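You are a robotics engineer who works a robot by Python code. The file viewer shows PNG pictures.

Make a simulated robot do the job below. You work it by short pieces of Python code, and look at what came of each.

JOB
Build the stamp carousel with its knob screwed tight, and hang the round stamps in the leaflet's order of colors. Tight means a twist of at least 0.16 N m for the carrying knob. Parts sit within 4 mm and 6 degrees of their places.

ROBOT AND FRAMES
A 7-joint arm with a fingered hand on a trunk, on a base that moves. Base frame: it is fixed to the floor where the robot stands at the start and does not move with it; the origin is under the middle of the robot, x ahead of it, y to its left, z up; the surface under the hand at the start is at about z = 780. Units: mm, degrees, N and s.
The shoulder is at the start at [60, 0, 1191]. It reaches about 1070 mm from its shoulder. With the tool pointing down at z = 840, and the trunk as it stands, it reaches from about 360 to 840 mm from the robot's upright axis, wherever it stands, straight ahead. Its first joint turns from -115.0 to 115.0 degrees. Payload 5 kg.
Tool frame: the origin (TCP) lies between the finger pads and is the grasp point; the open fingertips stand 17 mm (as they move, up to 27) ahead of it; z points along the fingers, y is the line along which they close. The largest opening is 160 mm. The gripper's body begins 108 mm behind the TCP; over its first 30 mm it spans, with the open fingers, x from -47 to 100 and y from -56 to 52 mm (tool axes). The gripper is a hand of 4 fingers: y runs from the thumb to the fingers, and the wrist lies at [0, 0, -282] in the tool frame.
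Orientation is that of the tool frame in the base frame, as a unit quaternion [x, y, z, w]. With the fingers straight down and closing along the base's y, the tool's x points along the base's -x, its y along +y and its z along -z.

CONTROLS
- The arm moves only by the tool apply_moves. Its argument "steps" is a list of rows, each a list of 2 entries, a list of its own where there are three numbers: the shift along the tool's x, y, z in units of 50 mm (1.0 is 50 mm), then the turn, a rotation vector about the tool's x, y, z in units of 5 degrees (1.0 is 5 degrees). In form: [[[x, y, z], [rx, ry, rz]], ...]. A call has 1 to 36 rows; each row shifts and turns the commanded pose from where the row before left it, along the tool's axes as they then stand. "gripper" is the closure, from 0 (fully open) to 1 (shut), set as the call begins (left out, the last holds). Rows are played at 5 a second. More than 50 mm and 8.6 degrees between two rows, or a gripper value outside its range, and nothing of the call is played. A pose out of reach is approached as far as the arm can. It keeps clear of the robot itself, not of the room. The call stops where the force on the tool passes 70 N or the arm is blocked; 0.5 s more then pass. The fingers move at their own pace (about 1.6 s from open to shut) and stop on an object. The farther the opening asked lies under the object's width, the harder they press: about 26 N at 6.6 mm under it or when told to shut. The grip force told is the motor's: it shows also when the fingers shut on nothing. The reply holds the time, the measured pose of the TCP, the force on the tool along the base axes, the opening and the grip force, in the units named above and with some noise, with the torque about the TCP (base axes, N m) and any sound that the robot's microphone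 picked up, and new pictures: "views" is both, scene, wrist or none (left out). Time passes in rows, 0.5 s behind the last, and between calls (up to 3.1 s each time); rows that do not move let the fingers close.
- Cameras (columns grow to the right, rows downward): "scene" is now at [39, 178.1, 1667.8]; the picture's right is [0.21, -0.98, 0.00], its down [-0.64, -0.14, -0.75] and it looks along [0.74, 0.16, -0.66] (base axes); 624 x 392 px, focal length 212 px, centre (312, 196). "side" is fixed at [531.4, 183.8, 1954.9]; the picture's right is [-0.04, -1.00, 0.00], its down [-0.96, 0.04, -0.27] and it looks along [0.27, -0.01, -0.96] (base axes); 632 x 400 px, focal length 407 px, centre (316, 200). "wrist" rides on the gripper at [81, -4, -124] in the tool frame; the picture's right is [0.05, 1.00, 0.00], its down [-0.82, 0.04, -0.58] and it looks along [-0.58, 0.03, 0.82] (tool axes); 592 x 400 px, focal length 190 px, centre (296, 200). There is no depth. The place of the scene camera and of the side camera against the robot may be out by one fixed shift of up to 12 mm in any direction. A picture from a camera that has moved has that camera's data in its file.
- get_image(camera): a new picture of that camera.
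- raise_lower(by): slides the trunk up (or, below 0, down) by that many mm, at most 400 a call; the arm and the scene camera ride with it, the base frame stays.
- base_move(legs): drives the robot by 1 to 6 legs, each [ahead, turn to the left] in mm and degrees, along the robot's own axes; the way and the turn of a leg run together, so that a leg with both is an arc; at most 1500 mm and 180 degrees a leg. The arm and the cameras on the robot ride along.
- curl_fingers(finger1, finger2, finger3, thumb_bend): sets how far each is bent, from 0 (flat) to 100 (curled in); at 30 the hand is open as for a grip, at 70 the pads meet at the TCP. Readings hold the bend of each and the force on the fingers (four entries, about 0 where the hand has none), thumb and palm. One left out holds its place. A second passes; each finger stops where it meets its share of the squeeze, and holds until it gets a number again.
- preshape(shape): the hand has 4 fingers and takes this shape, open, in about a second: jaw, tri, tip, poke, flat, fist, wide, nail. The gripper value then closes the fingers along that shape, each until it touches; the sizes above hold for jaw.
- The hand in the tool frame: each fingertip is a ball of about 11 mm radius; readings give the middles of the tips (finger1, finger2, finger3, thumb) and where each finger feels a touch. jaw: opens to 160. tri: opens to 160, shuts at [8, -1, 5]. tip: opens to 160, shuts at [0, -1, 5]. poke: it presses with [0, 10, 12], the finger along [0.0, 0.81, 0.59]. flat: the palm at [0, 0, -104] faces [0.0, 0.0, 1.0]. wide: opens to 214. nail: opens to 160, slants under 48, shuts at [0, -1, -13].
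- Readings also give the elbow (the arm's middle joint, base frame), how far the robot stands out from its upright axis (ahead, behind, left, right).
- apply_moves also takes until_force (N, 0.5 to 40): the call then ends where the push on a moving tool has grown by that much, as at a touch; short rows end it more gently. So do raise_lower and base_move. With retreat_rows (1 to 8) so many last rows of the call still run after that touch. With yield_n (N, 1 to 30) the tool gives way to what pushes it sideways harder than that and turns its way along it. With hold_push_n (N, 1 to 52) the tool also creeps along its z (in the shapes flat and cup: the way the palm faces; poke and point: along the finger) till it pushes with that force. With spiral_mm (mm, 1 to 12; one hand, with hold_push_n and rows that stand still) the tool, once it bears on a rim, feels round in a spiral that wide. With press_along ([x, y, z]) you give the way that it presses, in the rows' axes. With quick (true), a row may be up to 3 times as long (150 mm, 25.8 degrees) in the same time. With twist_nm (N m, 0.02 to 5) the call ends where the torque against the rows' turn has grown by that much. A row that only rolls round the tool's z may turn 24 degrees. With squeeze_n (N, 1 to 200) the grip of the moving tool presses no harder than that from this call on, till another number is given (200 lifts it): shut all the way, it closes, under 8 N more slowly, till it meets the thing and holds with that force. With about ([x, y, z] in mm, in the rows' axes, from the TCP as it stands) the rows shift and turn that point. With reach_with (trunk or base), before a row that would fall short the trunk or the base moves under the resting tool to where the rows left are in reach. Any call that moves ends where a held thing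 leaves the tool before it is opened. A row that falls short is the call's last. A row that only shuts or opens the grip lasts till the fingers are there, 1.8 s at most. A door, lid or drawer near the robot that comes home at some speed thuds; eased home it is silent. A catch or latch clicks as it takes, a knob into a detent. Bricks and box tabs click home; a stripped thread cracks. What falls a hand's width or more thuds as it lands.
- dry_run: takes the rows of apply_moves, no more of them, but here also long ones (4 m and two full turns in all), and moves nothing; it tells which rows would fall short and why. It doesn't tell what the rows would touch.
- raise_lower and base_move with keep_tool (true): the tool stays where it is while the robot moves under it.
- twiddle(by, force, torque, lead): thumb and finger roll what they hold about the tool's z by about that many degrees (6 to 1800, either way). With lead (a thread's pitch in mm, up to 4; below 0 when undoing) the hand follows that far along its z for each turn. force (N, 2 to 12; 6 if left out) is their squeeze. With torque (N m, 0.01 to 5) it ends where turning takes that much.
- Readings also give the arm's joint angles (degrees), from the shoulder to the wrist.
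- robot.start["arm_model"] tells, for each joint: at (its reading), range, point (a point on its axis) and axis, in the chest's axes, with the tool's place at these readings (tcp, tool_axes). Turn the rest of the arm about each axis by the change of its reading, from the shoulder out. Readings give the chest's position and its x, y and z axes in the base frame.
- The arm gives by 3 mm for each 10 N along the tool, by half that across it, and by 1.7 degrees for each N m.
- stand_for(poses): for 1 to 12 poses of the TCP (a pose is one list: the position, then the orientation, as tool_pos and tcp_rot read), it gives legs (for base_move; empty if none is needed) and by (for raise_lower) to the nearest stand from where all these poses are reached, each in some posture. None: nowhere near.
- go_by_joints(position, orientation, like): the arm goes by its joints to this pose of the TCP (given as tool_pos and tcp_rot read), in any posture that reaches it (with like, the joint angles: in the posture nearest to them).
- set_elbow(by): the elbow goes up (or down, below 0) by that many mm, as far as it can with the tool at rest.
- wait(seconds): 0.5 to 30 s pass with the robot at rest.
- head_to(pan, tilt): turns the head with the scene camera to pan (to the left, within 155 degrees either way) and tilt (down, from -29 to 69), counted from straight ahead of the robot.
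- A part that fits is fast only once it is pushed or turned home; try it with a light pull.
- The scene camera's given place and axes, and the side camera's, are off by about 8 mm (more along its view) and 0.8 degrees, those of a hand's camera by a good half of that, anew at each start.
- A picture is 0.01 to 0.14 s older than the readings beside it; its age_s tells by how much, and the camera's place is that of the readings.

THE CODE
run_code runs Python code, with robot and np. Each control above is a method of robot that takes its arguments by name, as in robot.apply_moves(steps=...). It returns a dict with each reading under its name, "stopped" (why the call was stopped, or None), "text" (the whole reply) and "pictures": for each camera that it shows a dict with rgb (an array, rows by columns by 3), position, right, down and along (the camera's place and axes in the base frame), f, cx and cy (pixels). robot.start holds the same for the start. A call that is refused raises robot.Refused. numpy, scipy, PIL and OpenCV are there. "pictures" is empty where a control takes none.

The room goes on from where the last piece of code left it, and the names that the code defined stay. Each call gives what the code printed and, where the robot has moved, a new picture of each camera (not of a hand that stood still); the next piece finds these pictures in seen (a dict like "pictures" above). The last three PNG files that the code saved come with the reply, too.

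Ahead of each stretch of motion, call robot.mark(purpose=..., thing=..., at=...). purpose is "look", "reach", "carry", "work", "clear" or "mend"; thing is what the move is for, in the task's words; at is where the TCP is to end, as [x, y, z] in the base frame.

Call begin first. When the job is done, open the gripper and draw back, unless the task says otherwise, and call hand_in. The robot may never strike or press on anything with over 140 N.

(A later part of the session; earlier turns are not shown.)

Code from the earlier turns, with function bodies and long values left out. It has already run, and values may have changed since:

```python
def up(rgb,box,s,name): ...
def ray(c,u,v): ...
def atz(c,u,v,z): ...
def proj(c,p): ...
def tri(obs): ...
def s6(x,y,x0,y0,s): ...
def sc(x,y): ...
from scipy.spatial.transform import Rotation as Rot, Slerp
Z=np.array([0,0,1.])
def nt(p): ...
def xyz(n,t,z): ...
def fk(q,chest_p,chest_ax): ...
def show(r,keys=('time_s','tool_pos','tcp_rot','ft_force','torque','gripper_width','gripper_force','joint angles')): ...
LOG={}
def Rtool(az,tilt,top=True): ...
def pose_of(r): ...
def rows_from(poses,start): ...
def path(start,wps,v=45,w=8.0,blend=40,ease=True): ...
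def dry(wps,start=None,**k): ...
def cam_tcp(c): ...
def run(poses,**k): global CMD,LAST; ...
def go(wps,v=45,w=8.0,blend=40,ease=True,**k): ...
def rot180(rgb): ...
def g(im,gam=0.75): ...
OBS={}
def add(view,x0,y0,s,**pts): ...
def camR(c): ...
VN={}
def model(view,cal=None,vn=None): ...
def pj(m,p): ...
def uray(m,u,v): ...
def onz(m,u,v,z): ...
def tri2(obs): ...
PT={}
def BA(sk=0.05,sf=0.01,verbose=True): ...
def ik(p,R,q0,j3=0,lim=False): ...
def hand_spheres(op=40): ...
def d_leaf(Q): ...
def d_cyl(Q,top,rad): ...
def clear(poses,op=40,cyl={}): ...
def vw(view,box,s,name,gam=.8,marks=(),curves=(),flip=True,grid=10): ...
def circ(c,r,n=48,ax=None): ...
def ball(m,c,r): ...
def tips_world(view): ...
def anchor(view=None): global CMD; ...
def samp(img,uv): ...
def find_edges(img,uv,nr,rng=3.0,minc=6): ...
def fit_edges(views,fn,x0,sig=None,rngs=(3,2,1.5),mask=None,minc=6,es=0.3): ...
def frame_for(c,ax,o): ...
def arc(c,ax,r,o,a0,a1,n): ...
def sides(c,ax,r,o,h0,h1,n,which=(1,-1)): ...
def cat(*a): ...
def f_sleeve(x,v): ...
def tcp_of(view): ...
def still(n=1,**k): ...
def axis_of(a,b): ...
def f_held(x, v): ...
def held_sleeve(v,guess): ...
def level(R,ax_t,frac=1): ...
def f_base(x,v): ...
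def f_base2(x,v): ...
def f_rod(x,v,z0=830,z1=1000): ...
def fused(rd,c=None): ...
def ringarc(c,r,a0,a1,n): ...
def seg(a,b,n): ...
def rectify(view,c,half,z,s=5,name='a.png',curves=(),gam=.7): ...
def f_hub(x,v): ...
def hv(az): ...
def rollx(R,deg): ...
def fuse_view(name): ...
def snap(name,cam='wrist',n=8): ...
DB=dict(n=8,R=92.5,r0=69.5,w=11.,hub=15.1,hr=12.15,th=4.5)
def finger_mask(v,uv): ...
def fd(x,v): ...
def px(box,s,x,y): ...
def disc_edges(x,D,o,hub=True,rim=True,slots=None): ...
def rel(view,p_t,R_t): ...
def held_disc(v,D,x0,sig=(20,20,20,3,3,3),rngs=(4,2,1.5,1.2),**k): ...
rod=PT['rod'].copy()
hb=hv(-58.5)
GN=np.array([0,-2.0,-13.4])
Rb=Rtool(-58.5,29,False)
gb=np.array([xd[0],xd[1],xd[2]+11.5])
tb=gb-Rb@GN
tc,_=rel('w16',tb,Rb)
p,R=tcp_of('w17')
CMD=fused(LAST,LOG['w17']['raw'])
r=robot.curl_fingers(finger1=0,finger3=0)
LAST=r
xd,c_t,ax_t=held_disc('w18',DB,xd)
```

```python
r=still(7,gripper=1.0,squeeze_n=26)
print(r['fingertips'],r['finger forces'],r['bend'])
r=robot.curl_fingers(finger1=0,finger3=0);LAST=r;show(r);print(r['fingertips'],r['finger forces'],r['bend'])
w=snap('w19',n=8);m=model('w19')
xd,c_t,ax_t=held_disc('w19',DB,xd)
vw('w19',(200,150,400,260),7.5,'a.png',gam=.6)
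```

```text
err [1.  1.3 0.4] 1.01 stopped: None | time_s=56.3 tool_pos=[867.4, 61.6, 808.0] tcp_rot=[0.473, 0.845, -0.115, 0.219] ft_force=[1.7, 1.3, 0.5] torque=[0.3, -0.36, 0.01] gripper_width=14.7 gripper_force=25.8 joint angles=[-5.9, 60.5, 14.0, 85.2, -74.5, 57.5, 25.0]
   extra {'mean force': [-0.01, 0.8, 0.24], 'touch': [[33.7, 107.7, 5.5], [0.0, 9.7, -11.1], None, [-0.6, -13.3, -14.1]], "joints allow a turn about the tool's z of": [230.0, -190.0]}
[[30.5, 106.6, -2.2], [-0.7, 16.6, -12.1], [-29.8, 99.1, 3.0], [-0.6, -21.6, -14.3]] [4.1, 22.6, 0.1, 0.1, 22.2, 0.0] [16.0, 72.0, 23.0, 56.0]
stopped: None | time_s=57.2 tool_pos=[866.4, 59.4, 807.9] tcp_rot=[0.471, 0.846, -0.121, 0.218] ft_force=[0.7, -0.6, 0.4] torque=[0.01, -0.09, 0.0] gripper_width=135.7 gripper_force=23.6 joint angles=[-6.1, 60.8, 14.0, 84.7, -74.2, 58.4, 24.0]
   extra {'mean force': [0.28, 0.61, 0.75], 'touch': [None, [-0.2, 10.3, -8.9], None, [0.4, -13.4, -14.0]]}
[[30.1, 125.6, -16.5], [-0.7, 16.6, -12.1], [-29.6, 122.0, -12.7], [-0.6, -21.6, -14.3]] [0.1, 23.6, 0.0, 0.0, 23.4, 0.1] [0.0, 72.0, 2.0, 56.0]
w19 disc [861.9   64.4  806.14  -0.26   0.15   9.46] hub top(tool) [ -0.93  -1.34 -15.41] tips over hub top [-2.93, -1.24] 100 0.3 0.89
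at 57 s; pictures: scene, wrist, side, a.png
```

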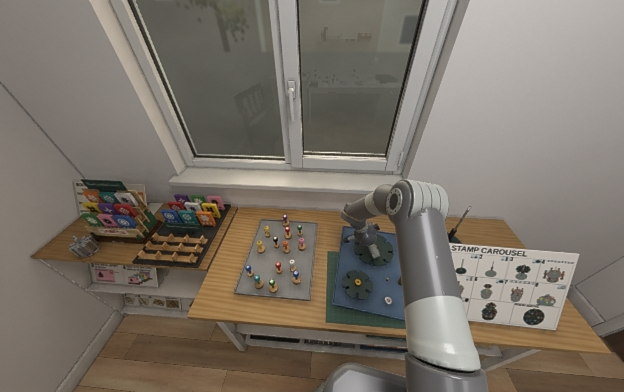

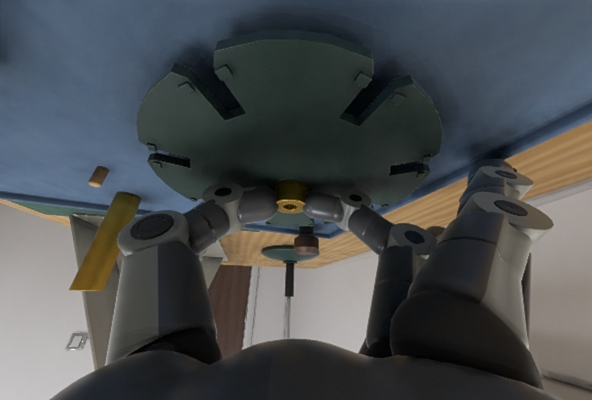

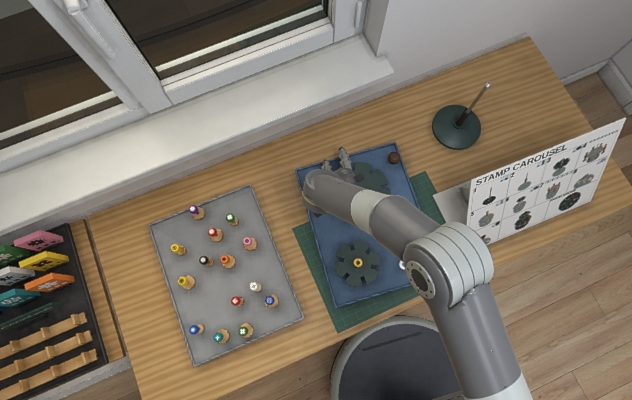

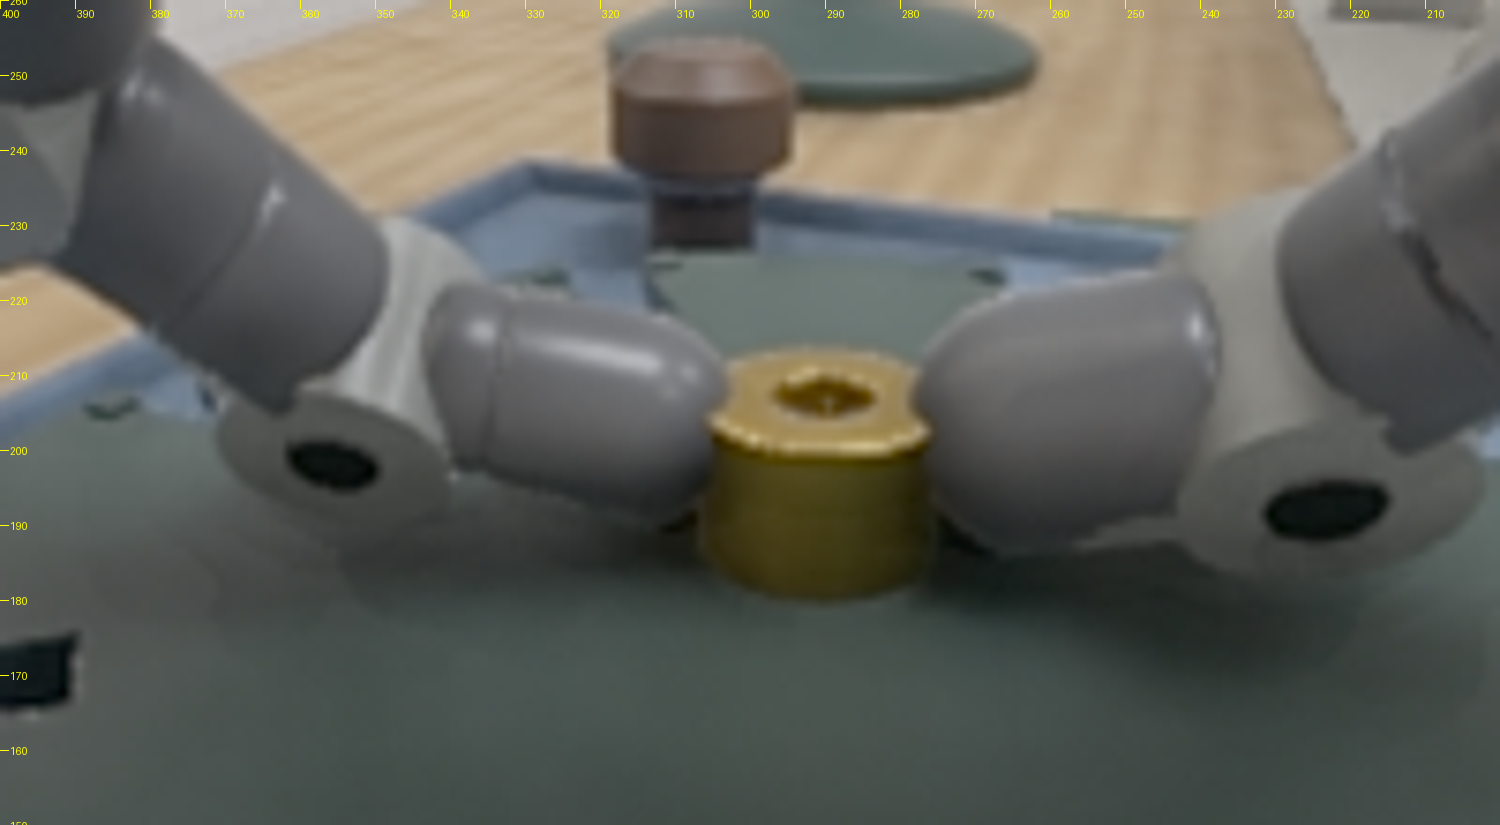

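```python
robot.mark(purpose='carry',thing='big disc onto the rod',at=[1069,-260,908])
p0,R0=CMD
r=run([(p0+Z*d,R0) for d in np.cumsum([1.5,2.5,3,3,3,3,3,3,4,4,3])])
print(r['fingertips'],r['finger forces'])
w=snap('w20',n=8);p,R=tcp_of('w20');a_=R@ax_t
xd,c_t,ax_t=held_disc('w20',DB,[*(p+R@c_t),-np.degrees(a_[1]),np.degrees(a_[0]),xd[5]],rngs=(6,4,2,1.5,1.2))
m=model('w20')
vw('w20',(120,10,460,260),4.5,'a.png',gam=.6,curves=[pj(m,disc_edges(xd,DB,m[0])[0])])
```

```text
err [-0.  -2.1 -0.2] 0.05 stopped: None | time_s=59.9 tool_pos=[866.4, 58.2, 840.4] tcp_rot=[0.472, 0.846, -0.123, 0.216] ft_force=[0.1, 0.0, -3.4] torque=[-0.02, -0.02, -0.01] gripper_width=132.7 gripper_force=22.3 joint angles=[-5.7, 57.1, 14.5, 86.2, -72.8, 60.2, 21.1]
   extra {'touch': [None, [-0.6, 9.8, -11.3], None, [-0.7, -12.0, -14.1]], "joints allow a turn about the tool's z of": [230.0, -190.0]}
[[29.9, 123.4, -12.9], [-0.7, 16.6, -12.1], [-29.3, 123.9, -13.9], [-0.6, -21.6, -14.3]] [0.0, 22.4, 0.0, 0.0, 22.3, 0.0]
w20 disc [861.78  64.   838.58  -0.6    1.63   9.1 ] hub top(tool) [ -0.58  -1.28 -15.07] tips over hub top [-2.07, -1.19] 93 0.24 0.94
at 60 s; pictures: scene, wrist, side, a.png
```

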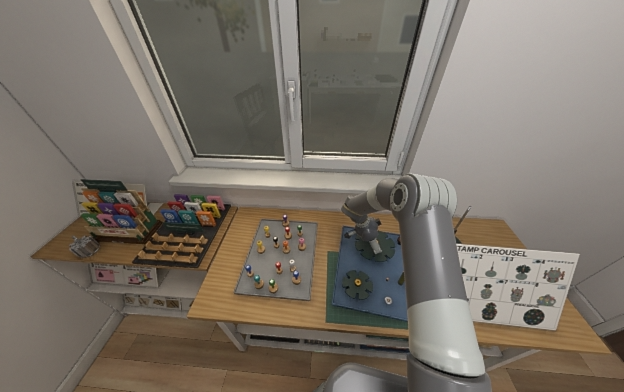

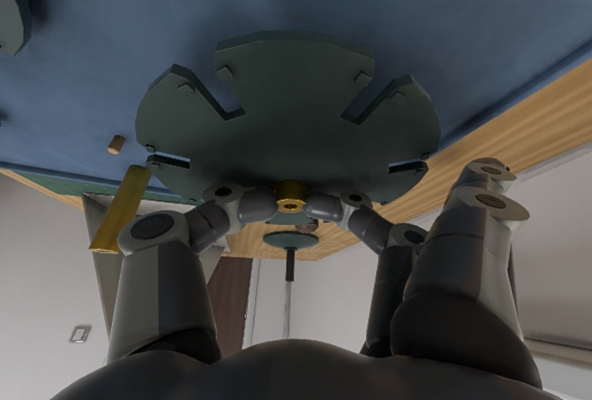

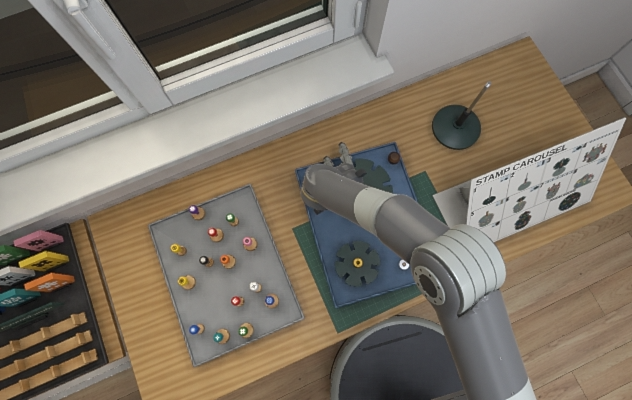

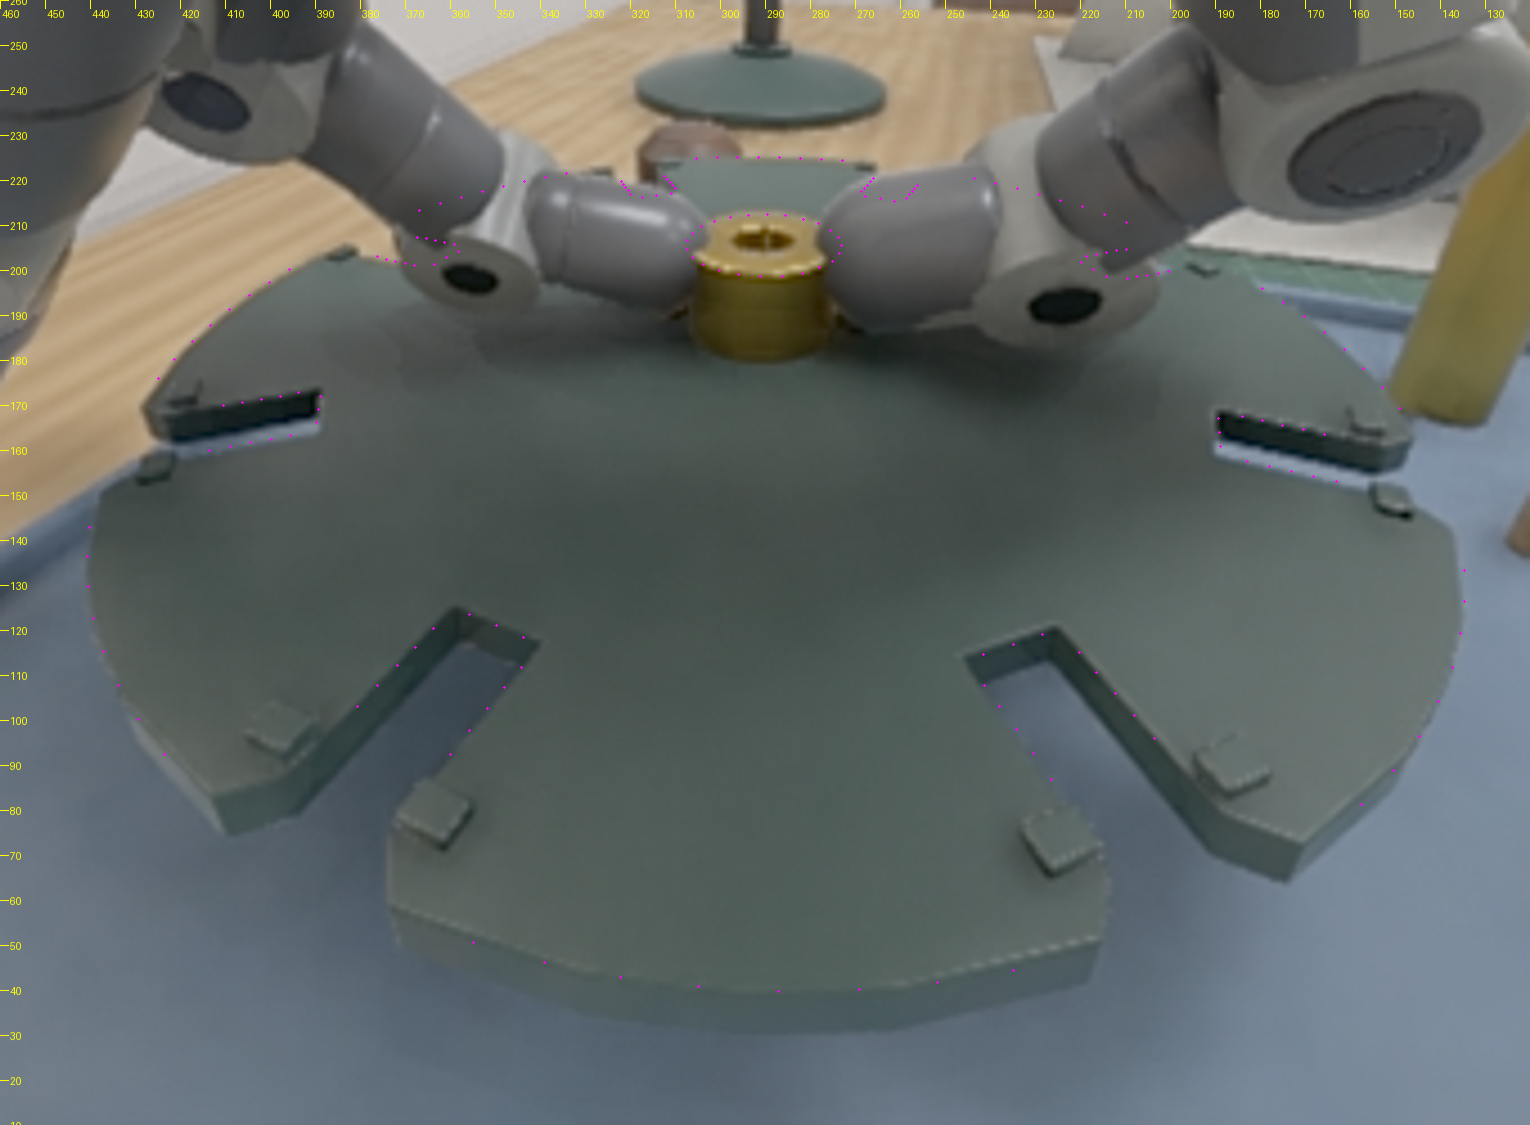

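```python
def resample(start,ps,n,ramp):
    """re-time a dense pose list to n rows with soft start and stop"""
    allp=[start]+ps;wt=np.ones(n)
    for i in range(ramp):
        f_=(i+.6)/(ramp+.6);wt[i]=min(wt[i],f_);wt[n-1-i]=min(wt[n-1-i],f_*.9)
    tt=np.cumsum(wt)/wt.sum()*len(ps);out=[]
    for t in tt:
        i=min(int(t),len(ps)-1);f_=t-i;a,b=allp[i],allp[i+1]
        out.append((a[0]+(b[0]-a[0])*f_,a[1]@Rot.from_rotvec(Rot.from_matrix(a[1].T@b[1]).as_rotvec()*f_).as_matrix()))
    return out
def soft(wps,v=40,w=7.5,blend=40,ramp=2,start=None):
    st=start or CMD
    ps=path(st,wps,v/10,w/10,blend,False);tot=len(ps)/10
    n=int(np.ceil(tot+ramp*1.05))
    return resample(st,ps,n,min(ramp,n//2))
p0,R0=CMD
Rv=level(R0,ax_t,0.8)
vA=np.array([*(rod[:2]-hb[:2]*150),1025.])
ps=soft([(p0+Z*40,R0),(p0+Z*90+hb*50,Rv),(vA,Rv)],v=22,blend=30,ramp=4)
print(len(ps),[round(np.linalg.norm(a[0]-b[0])) for a,b in zip([CMD]+ps,ps)],clear(ps,24))
r=run(ps)
print(r['fingertips'],r['finger forces'])
w=snap('w21',n=10);p,R=tcp_of('w21');a_=R@ax_t
xd,c_t,ax_t=held_disc('w21',DB,[*(p+R@c_t),-np.degrees(a_[1]),np.degrees(a_[0]),xd[5]])
m=model('w21')
vw('w21',(100,20,440,280),4.5,'a.png',gam=.7,marks=[pj(m,PT[k]) for k in('rod','tabBR','footBR','lfTR','gus')],curves=[pj(m,disc_edges(xd,DB,m[0])[0])])
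```

```text
19 [3, 7, 12, 16, 21, 21, 21, 21, 21, 21, 21, 21, 21, 21, 21, 15, 11, 7, 2] {}
err [ 1.6 -1.1  0.2] 0.32 stopped: None | time_s=64.1 tool_pos=[988.4, -129.0, 1025.2] tcp_rot=[0.476, 0.842, -0.114, 0.225] ft_force=[-0.3, 0.3, -5.1] torque=[0.05, 0.03, 0.03] gripper_width=132.7 gripper_force=22.5 joint angles=[12.6, 46.1, 14.5, 75.0, -64.1, 66.1, -13.9]
   extra {'touch': [None, [0.4, 9.7, -12.6], None, [0.0, -11.9, -13.6]], "joints allow a turn about the tool's z of": [260.0, -160.0]}
[[29.9, 123.4, -12.9], [-0.7, 16.6, -12.1], [-29.3, 123.9, -13.9], [-0.6, -21.6, -14.3]] [0.0, 22.3, 0.0, 0.0, 22.2, 0.1]
w21 disc [ 983.16 -123.73 1022.4    -0.37    0.32    8.72] hub top(tool) [ -0.58  -1.11 -14.99] tips over hub top [-1.93, -1.21] 89 0.22 0.91
at 64 s; pictures: scene, wrist, side, a.png
```

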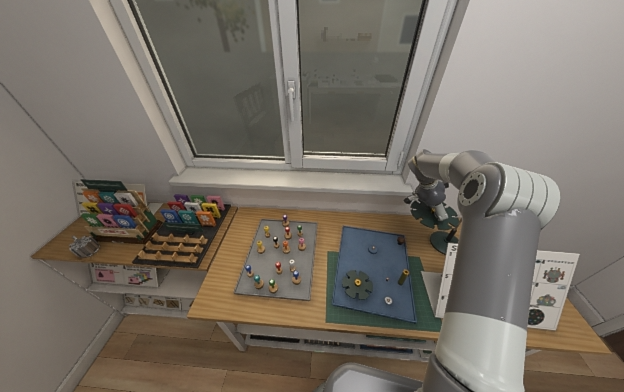

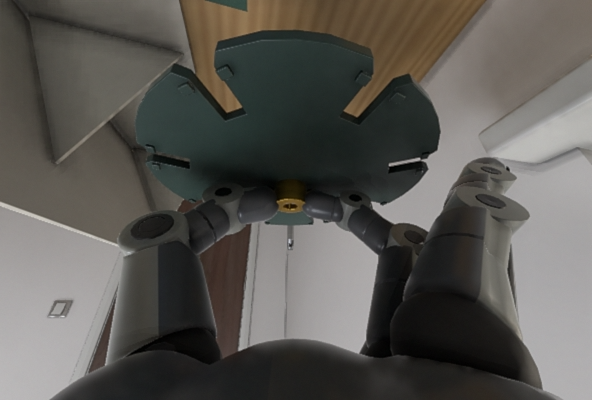

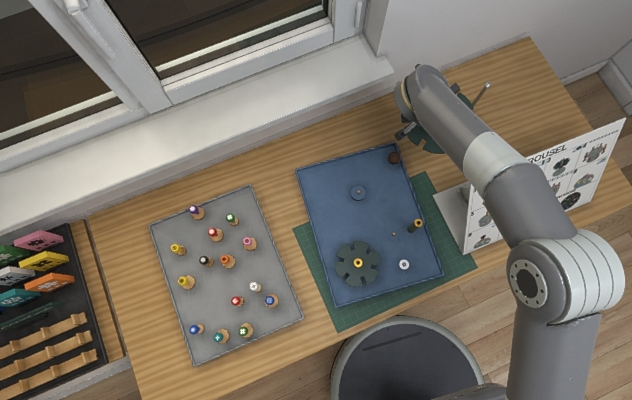

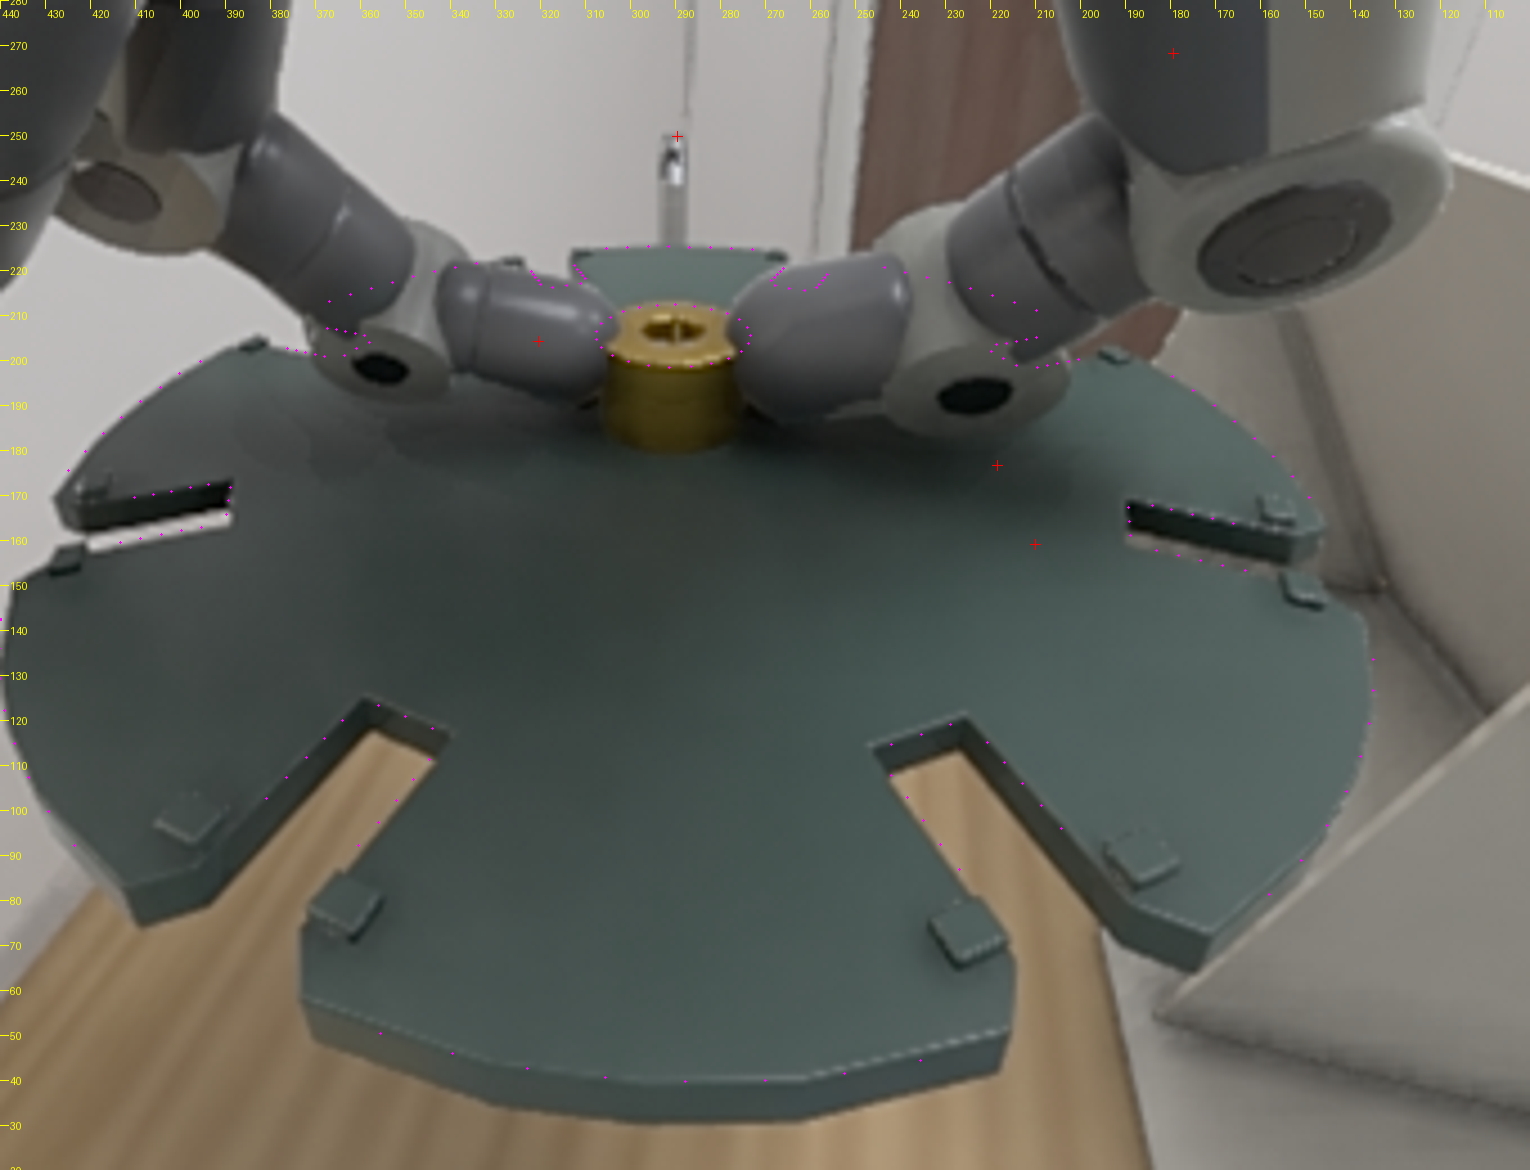

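```python
snap('s3','side',12);snap('c3','scene',12)
cen=lambda z:np.array([861.7,64,z])
vw('s3',(340,175,378,210),24,'a.png',gam=.7,curves=[pj(model('s3'),circ(cen(786),22,24)),pj(model('s3'),circ(cen(800),22,48))])
vw('c3',(360,238,386,260),36,'b.png',gam=.7,curves=[pj(model('c3'),circ(cen(786),22,24)),pj(model('c3'),circ(cen(800),22,48))])
vw('w21',(275,225,305,258),30,'c.png',marks=[pj(model('w21'),PT['rod'])],grid=5)
```

```text
at 64 s; pictures: a.png, b.png, c.png
```

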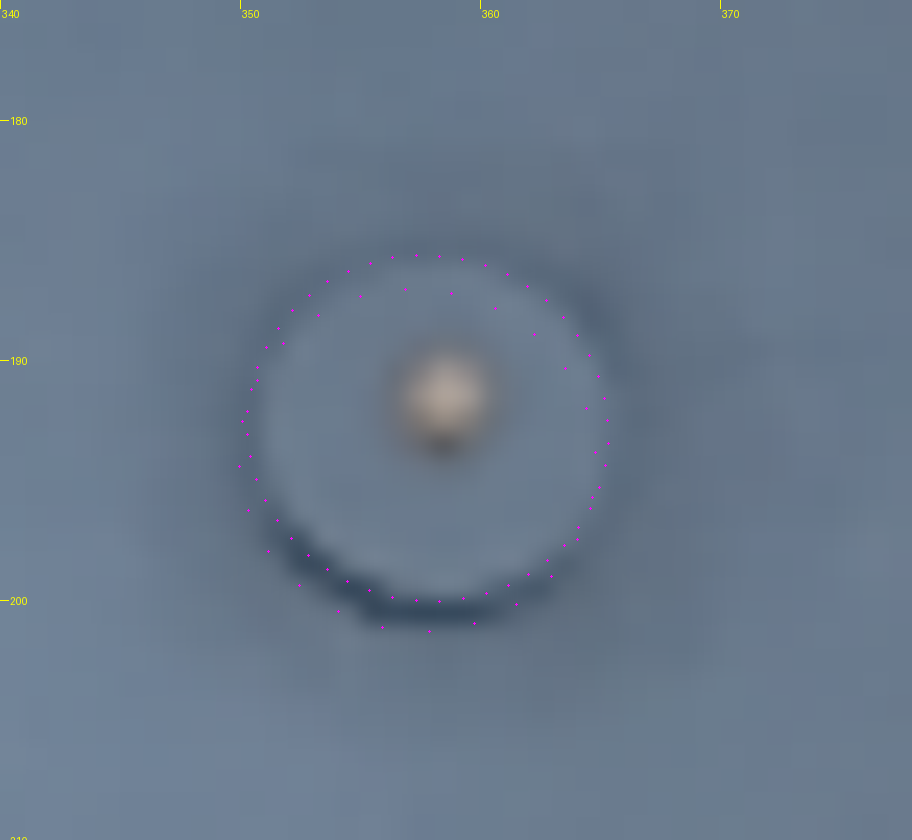

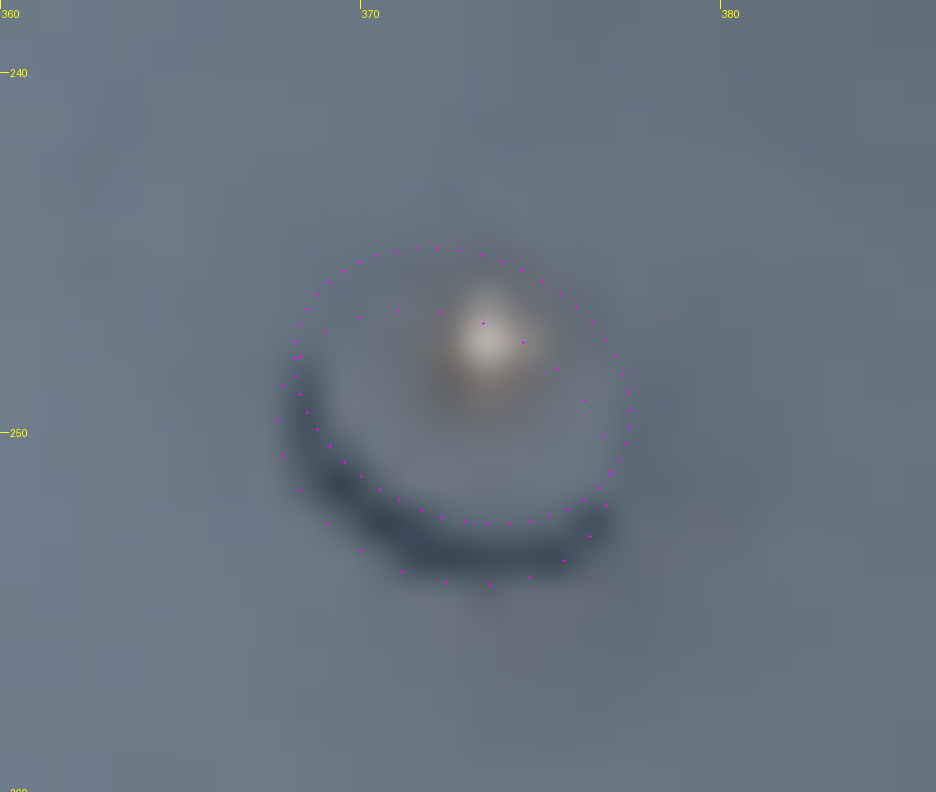

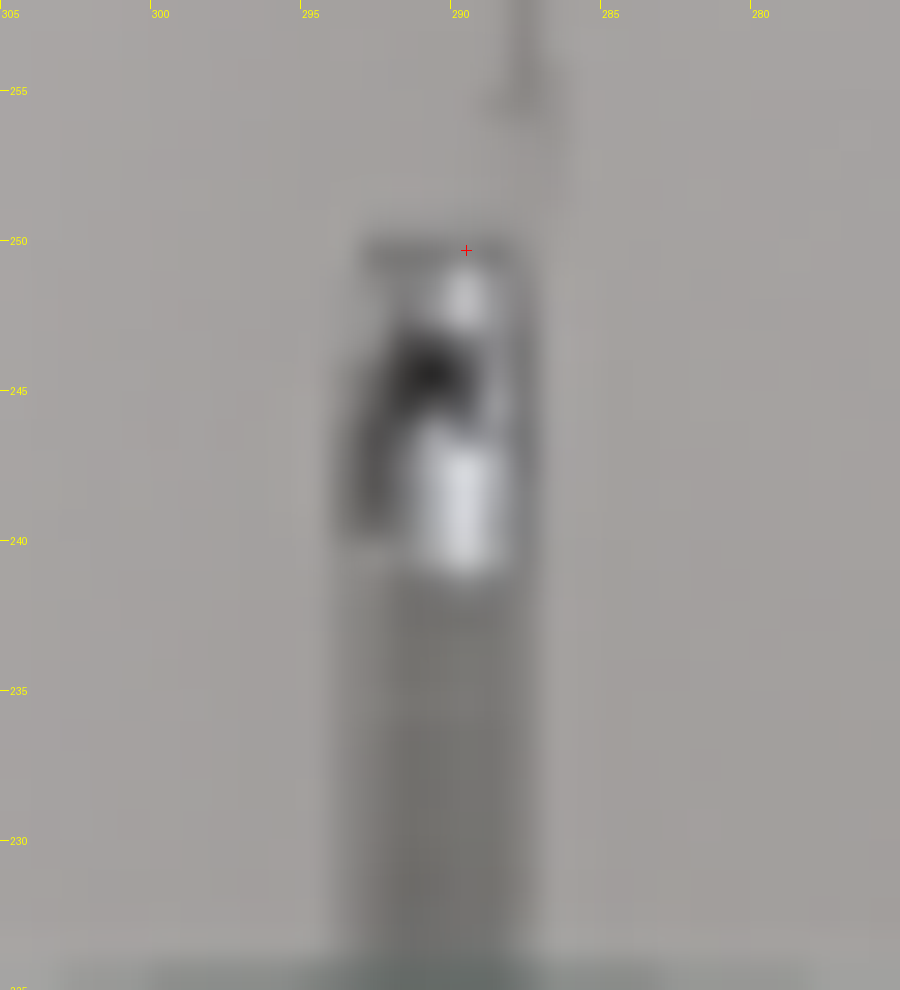

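```python
OBS[('w21','rod')]=(290.3,249.5);OBS[('w21','gus2')]=(183.8,54.6);OBS[('w6','gus2')]=(195.6,72.0)
BA(sk=1e-4,sf=1e-4,verbose=False);print(PT['rod'],VN['w21'])
xd,c_t,ax_t=held_disc('w21',DB,xd)
p,R=tcp_of('w21');Ro=level(R,ax_t)
bot_t=c_t-ax_t*6
po=PT['rod']+Z*7-Ro@bot_t
tc,Rc_=rel('w21',po,Ro);print(po,tc,p,CMD[0])
tc=(tc+po)/2
ps=soft([(CMD[0]+Z*40+hb*30,Rc_),(tc+Z*8-hb*25,Rc_),(tc,Rc_)],v=20,blend=15,ramp=3)
print([(round(np.linalg.norm((q+Q@bot_t-PT['rod'])[:2])),round((q+Q@bot_t-PT['rod'])[2])) for q,Q in ps])
r=run(ps)
w=snap('w22',n=12);p,R=tcp_of('w22');a_=R@ax_t
xd,c_t,ax_t=held_disc('w22',DB,[*(p+R@c_t),-np.degrees(a_[1]),np.degrees(a_[0]),xd[5]])
m=model('w22')
vw('w22',(0,0,592,300),2.6,'a.png',gam=.7,marks=[pj(m,PT[k]) for k in('rod','tabBR','footBR','lfTR','gus')],curves=[pj(m,circ([*PT['rod'][:2],788.4],74.9,120))],grid=20)
```

```text
[1065.486 -255.853 1039.034] [-0.008 -0.057  0.019 -0.412  0.045 -0.025]
w21 disc [ 982.67 -124.14 1022.41   -0.38    0.33    8.67] hub top(tool) [ -0.61  -1.2  -14.9 ] tips over hub top [-1.87, -1.15] 89 0.22 0.91
[1070.336 -260.741 1054.25 ] [1069.632 -259.601 1054.625] [ 987.529 -129.016 1024.626] [ 986.825 -127.876 1025.   ]
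[(155, -20), (149, -12), (141, 0), (126, 14), (106, 17), (86, 17), (65, 16), (45, 16), (24, 14), (11, 11), (4, 8), (1, 7)]
err [-3.3 -2.4  0.9] 0.23 stopped: None | time_s=67.5 tool_pos=[1066.7, -262.6, 1055.3] tcp_rot=[0.477, 0.843, -0.109, 0.224] ft_force=[0.2, 0.8, -5.1] torque=[-0.05, -0.02, -0.01] gripper_width=132.6 gripper_force=22.2 joint angles=[21.8, 56.8, 15.0, 50.2, -61.1, 72.3, -36.7]
   extra {'touch': [None, [0.6, 9.5, -11.3], None, [0.7, -12.0, -14.7]], "joints allow a turn about the tool's z of": [220.0, -130.0]}
w22 disc [1062.47 -257.52 1053.42    0.06    0.29    8.41] hub top(tool) [ -0.6   -1.05 -14.8 ] tips over hub top [-1.7, -1.15] 92 0.22 0.88
at 67 s; pictures: scene, wrist, side, a.png
```

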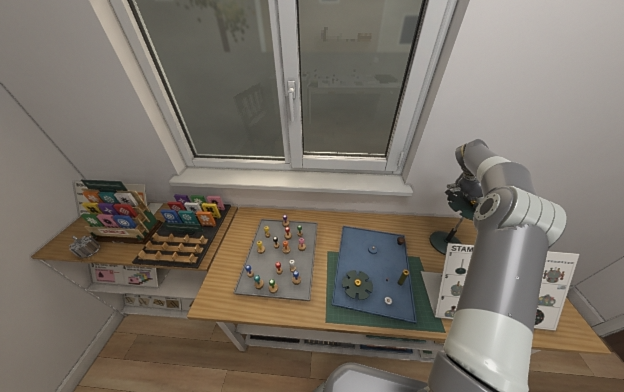

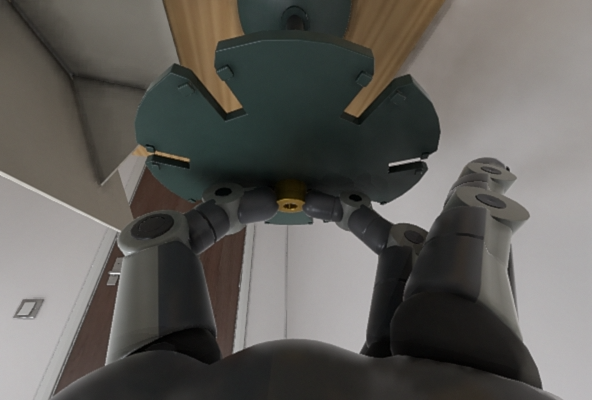

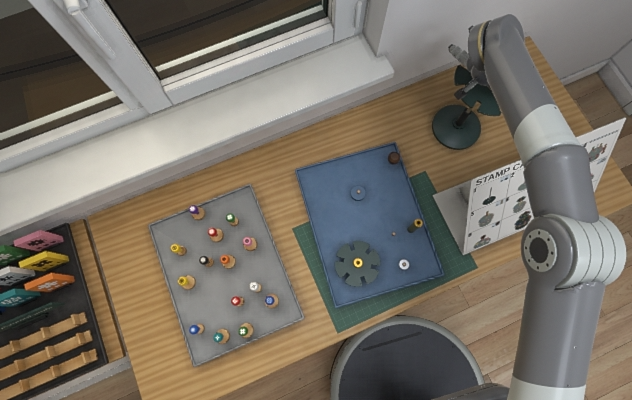

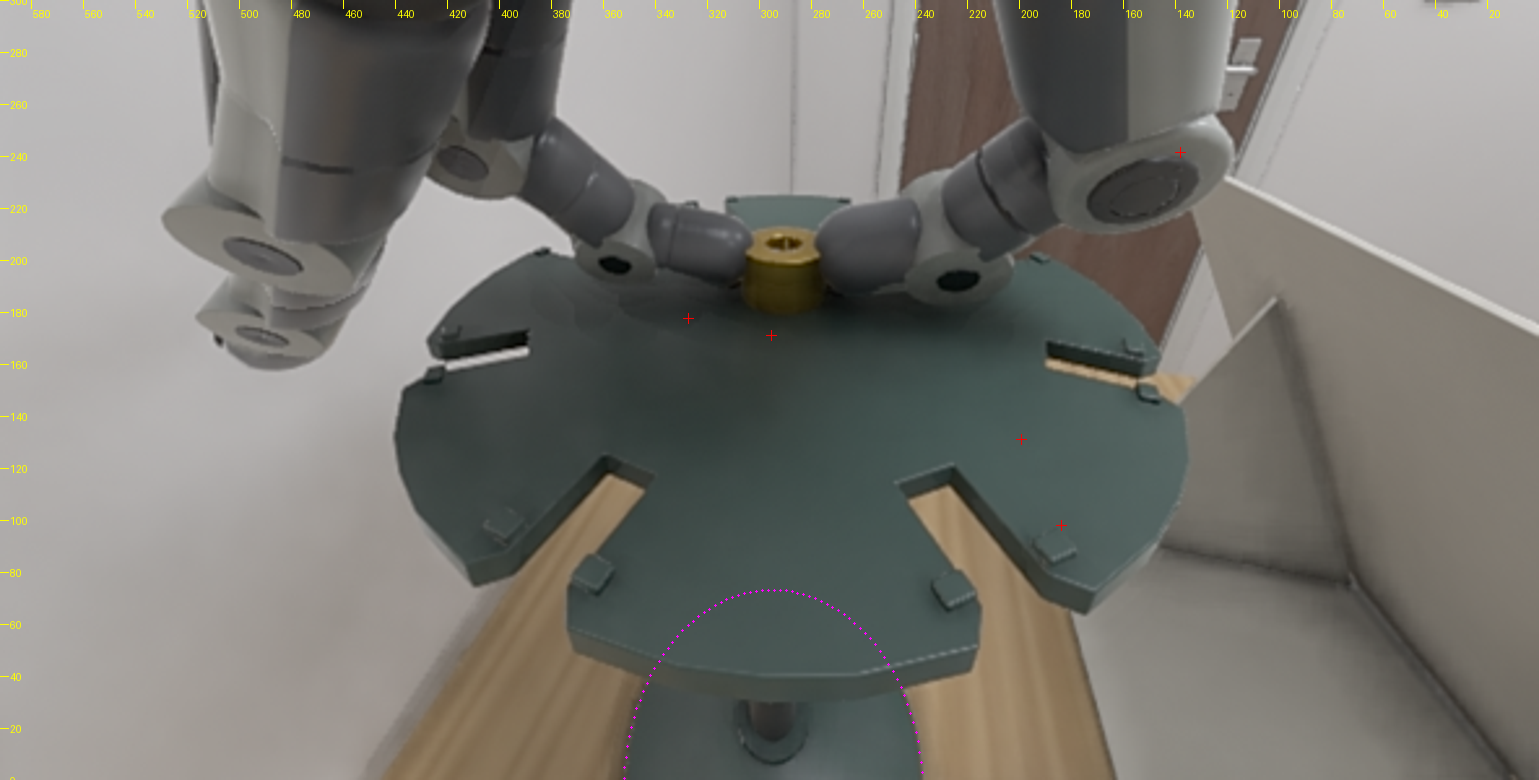

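```python
def f_stand(x,v):
    # x: axis xy, base rim z, base R, collar top z, collar r, collar height
    o=model(v)[0];a=np.array([x[0],x[1],0.]);P_=[]
    rim,R_,zc,rc,hc=x[2:7]
    if v=='w9': P_=[arc(a+Z*rim,Z,R_,o,70,150,25),arc(a+Z*rim,Z,R_,o,210,290,25),arc(a+Z*(zc-hc),Z,rc,o,-60,60,14),arc(a+Z*zc,Z,rc,o,70,120,6),arc(a+Z*zc,Z,rc,o,240,290,6),sides(a+Z*zc,Z,4.85,o,85,140,20)]
    elif v=='w6': P_=[arc(a+Z*rim,Z,R_,o,85,150,20),arc(a+Z*rim,Z,R_,o,210,275,20)]
    elif v in('w7','w8'): P_=[arc(a+Z*rim,Z,R_,o,95,172,30),arc(a+Z*rim,Z,R_,o,188,265,30),sides(a+Z*zc,Z,4.85,o,80,190,20)]
    else: P_=[arc(a+Z*rim,Z,R_,o,72,108,20),arc(a+Z*rim,Z,R_,o,252,288,20),arc(a+Z*(zc-hc),Z,rc,o,-55,55,16)]
    return cat(*P_)
for v in('w9','w6','w7','w8'):
    x,sd,inf=fit_edges([v],f_stand,[*PT['rod'][:2],788.4,74.9,811,17,5],sig=[9,9,.3,.2,.5,2,2] if v=='w9' else [9,9,.01,.01,.01,.01,.01],rngs=(4,2,1.5));print(v,x,sd.round(2),inf['med'],inf['inl'])
    if v=='w9':xs9=x.copy()
m=model('w9');vw('w9',(255,100,330,150),16,'b.png',gam=.5,curves=[pj(m,f_stand(xs9,'w9')[0])])
x,sd,inf=fit_edges(['w22'],f_stand,[*PT['rod'][:2],*xs9[2:]],sig=[9,9,.01,.01,.01,.01,.01],rngs=(3,2,1.5),minc=4);print('w22',x,sd.round(2),inf['med'],inf['inl'])
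m=model('w22');vw('w22',(230,0,360,45),12,'a.png',gam=.5,curves=[pj(m,f_stand(x,'w22')[0])])
p,R=tcp_of('w22');b=p+R@(c_t-ax_t*6);lb=np.cross(Z,hb)
for nm,q in(('rod',PT['rod']),('base fit',np.array([x[0],x[1],1039]))):print(nm,'ahead',(q-b)@hb,'left',(q-b)@lb,'up',(q-b)[2])
```

```text
w9 [1067.267 -257.654  788.734   75.059  811.125   17.896    5.634] [0.23 0.33 0.37 0.2  0.38 0.18 0.49] 0.18181413910737998 0.9107142857142857
w6 [1065.796 -257.142  788.4     74.899  811.      17.       5.   ] [0.26 0.3  0.01 0.01 0.01 0.01 0.01] 0.09246465055488848 1.0
w7 [1066.22  -257.239  788.4     74.9    811.      17.       5.   ] [0.08 0.09 0.01 0.01 0.01 0.01 0.01] 0.14584568005234183 0.9886363636363636
w8 [1067.063 -257.541  788.4     74.9    811.      17.       5.   ] [0.07 0.09 0.01 0.01 0.01 0.01 0.01] 0.11472082963275246 0.979381443298969
w22 [1066.404 -257.307  788.733   75.058  811.125   17.896    5.634] [0.1  0.1  0.01 0.01 0.01 0.01 0.01] 0.11849379596779525 0.8461538461538461
rod ahead 0.18098462387535338 left 3.467675065345322 up -8.387518579516154
base fit ahead 1.899689535427792 left 3.490874969607573 up -8.421753755143527
at 67 s; pictures: b.png, a.png
```

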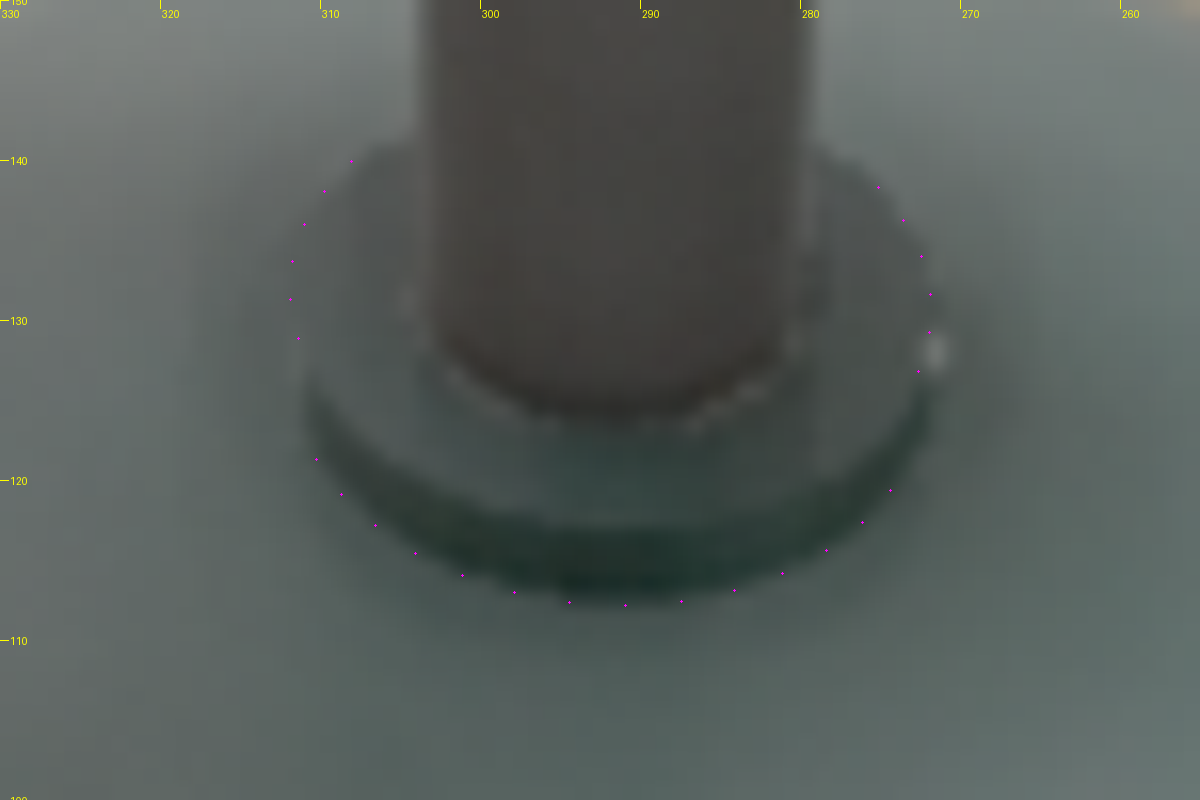

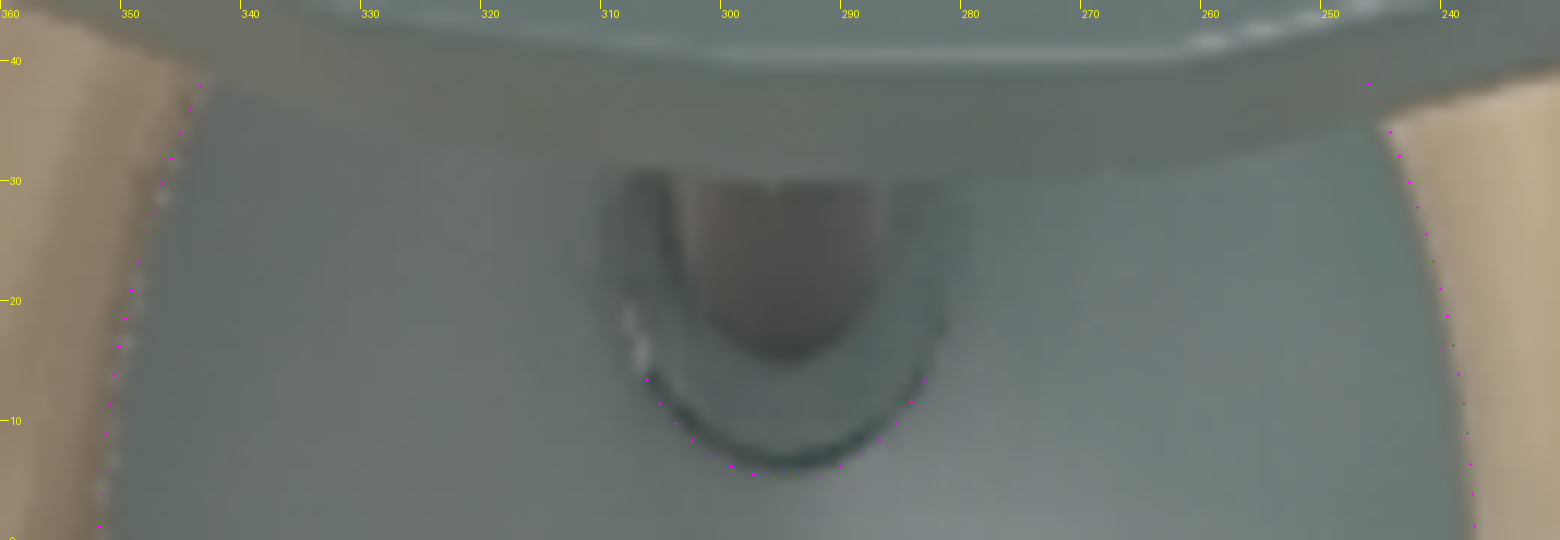

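```python
def stand_off(v,pt_t):
    x,sd,inf=fit_edges([v],f_stand,[1066.4,-257.3,*xs9[2:]],sig=[9,9,.01,.01,.01,.01,.01],rngs=(3,2,1.5),minc=4)
    p,R=tcp_of(v);b=p+R@pt_t;out=[]
    for nm,q in(('rod',PT['rod']),('base fit',np.array([x[0],x[1],1039]))):
        print(nm,'ahead %.1f left %.1f up %.1f'%((q-b)@hb,(q-b)@lb,(q-b)[2]),end=' | ');out.append(q-b)
    print(x[:2]);return out
p0,R0=CMD
t1=p0+hb*1.0+lb*3.5
r=run([((p0+t1)/2-Z*1.5,R0),(t1-Z*3.5,R0),(t1-Z*5,R0)],until_force=3)
w=snap('w23',n=12)
o=stand_off('w23',c_t-ax_t*6)
```

```text
err [-3.4 -0.9  1. ] 0.23 stopped: None | time_s=68.5 tool_pos=[1070.1, -260.1, 1050.4] tcp_rot=[0.477, 0.843, -0.109, 0.224] ft_force=[0.1, -0.5, -4.1] torque=[-0.02, 0.0, 0.02] gripper_width=132.6 gripper_force=22.0 joint angles=[21.4, 57.9, 14.8, 48.9, -61.2, 72.6, -36.9]
   extra {'touch': [None, [0.1, 9.8, -12.4], None, [1.3, -12.1, -13.8]], "joints allow a turn about the tool's z of": [220.0, -130.0]}
rod ahead 0.0 left -0.1 up -3.3 | base fit ahead 2.0 left -0.8 up -3.3 | [1065.889 -257.858]
at 68 s; pictures: scene, wrist, side
```

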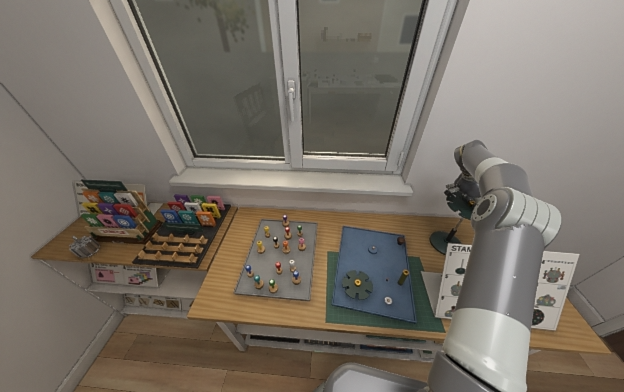

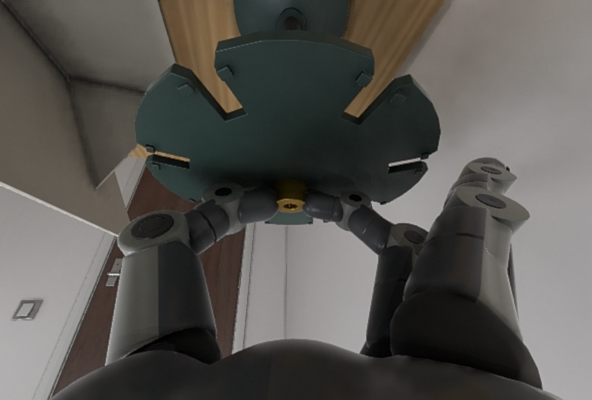

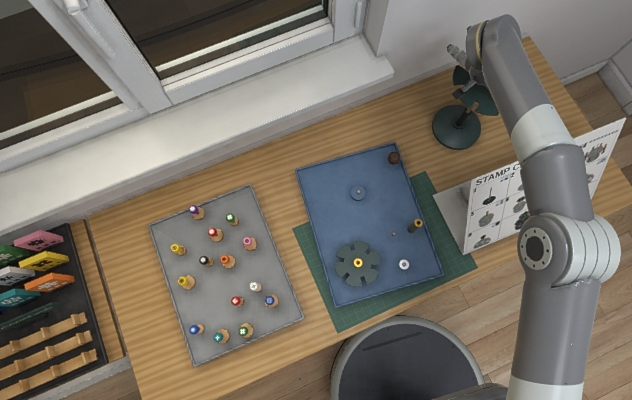

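```python
p0,R0=CMD
t1=p0+hb*0.8-lb*0.4
r=run([(t1-Z*d,R0) for d in np.cumsum([2,2,2,2,2,3,3,4,4,4,4,4])],until_force=3)
w=snap('w24',n=10);p,R=tcp_of('w24');a_=R@ax_t
xd,c_t,ax_t=held_disc('w24',DB,[*(p+R@c_t),-np.degrees(a_[1]),np.degrees(a_[0]),xd[5]])
o=stand_off('w24',c_t-ax_t*6)
vw('w24',(200,150,400,260),6,'a.png',gam=.6)
```

```text
!! stopped/short: stopped in row 4: the force on the tool changed by as much as was asked; the commanded pose now lies on the row's line, as far along as the tool got err [-0.968 -2.614 34.863] 0.2313008514783835
stopped: stopped in row 4: the force on the tool changed by as much as was asked; the commanded pose now lies on the row's line, as far along as the tool got | time_s=69.7 tool_pos=[1072.6, -262.7, 1048.3] tcp_rot=[0.477, 0.843, -0.109, 0.224] ft_force=[-1.1, -0.3, -2.6] torque=[0.05, 0.01, 0.01] gripper_width=132.6 gripper_force=22.6 joint angles=[21.4, 58.3, 14.7, 48.4, -61.0, 72.6, -37.2]
   extra {'touch': [None, [-0.6, 9.6, -12.1], None, [0.0, -11.8, -13.4]], "joints allow a turn about the tool's z of": [220.0, -130.0], 'stopped in row 4': "the force on the tool changed by as much as was asked; the commanded pose now lies on the row's line, as far along as the tool got"}
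w24 disc [1067.11 -257.76 1046.35    0.14    0.68    8.33] hub top(tool) [ -0.66  -1.03 -14.86] tips over hub top [-1.7, -1.31] 91 0.24 0.88
rod ahead -2.4 left -0.3 up -1.3 | base fit ahead -0.3 left -0.4 up -1.3 | [1066.536 -257.711]
at 70 s; pictures: scene, wrist, side, a.png
```

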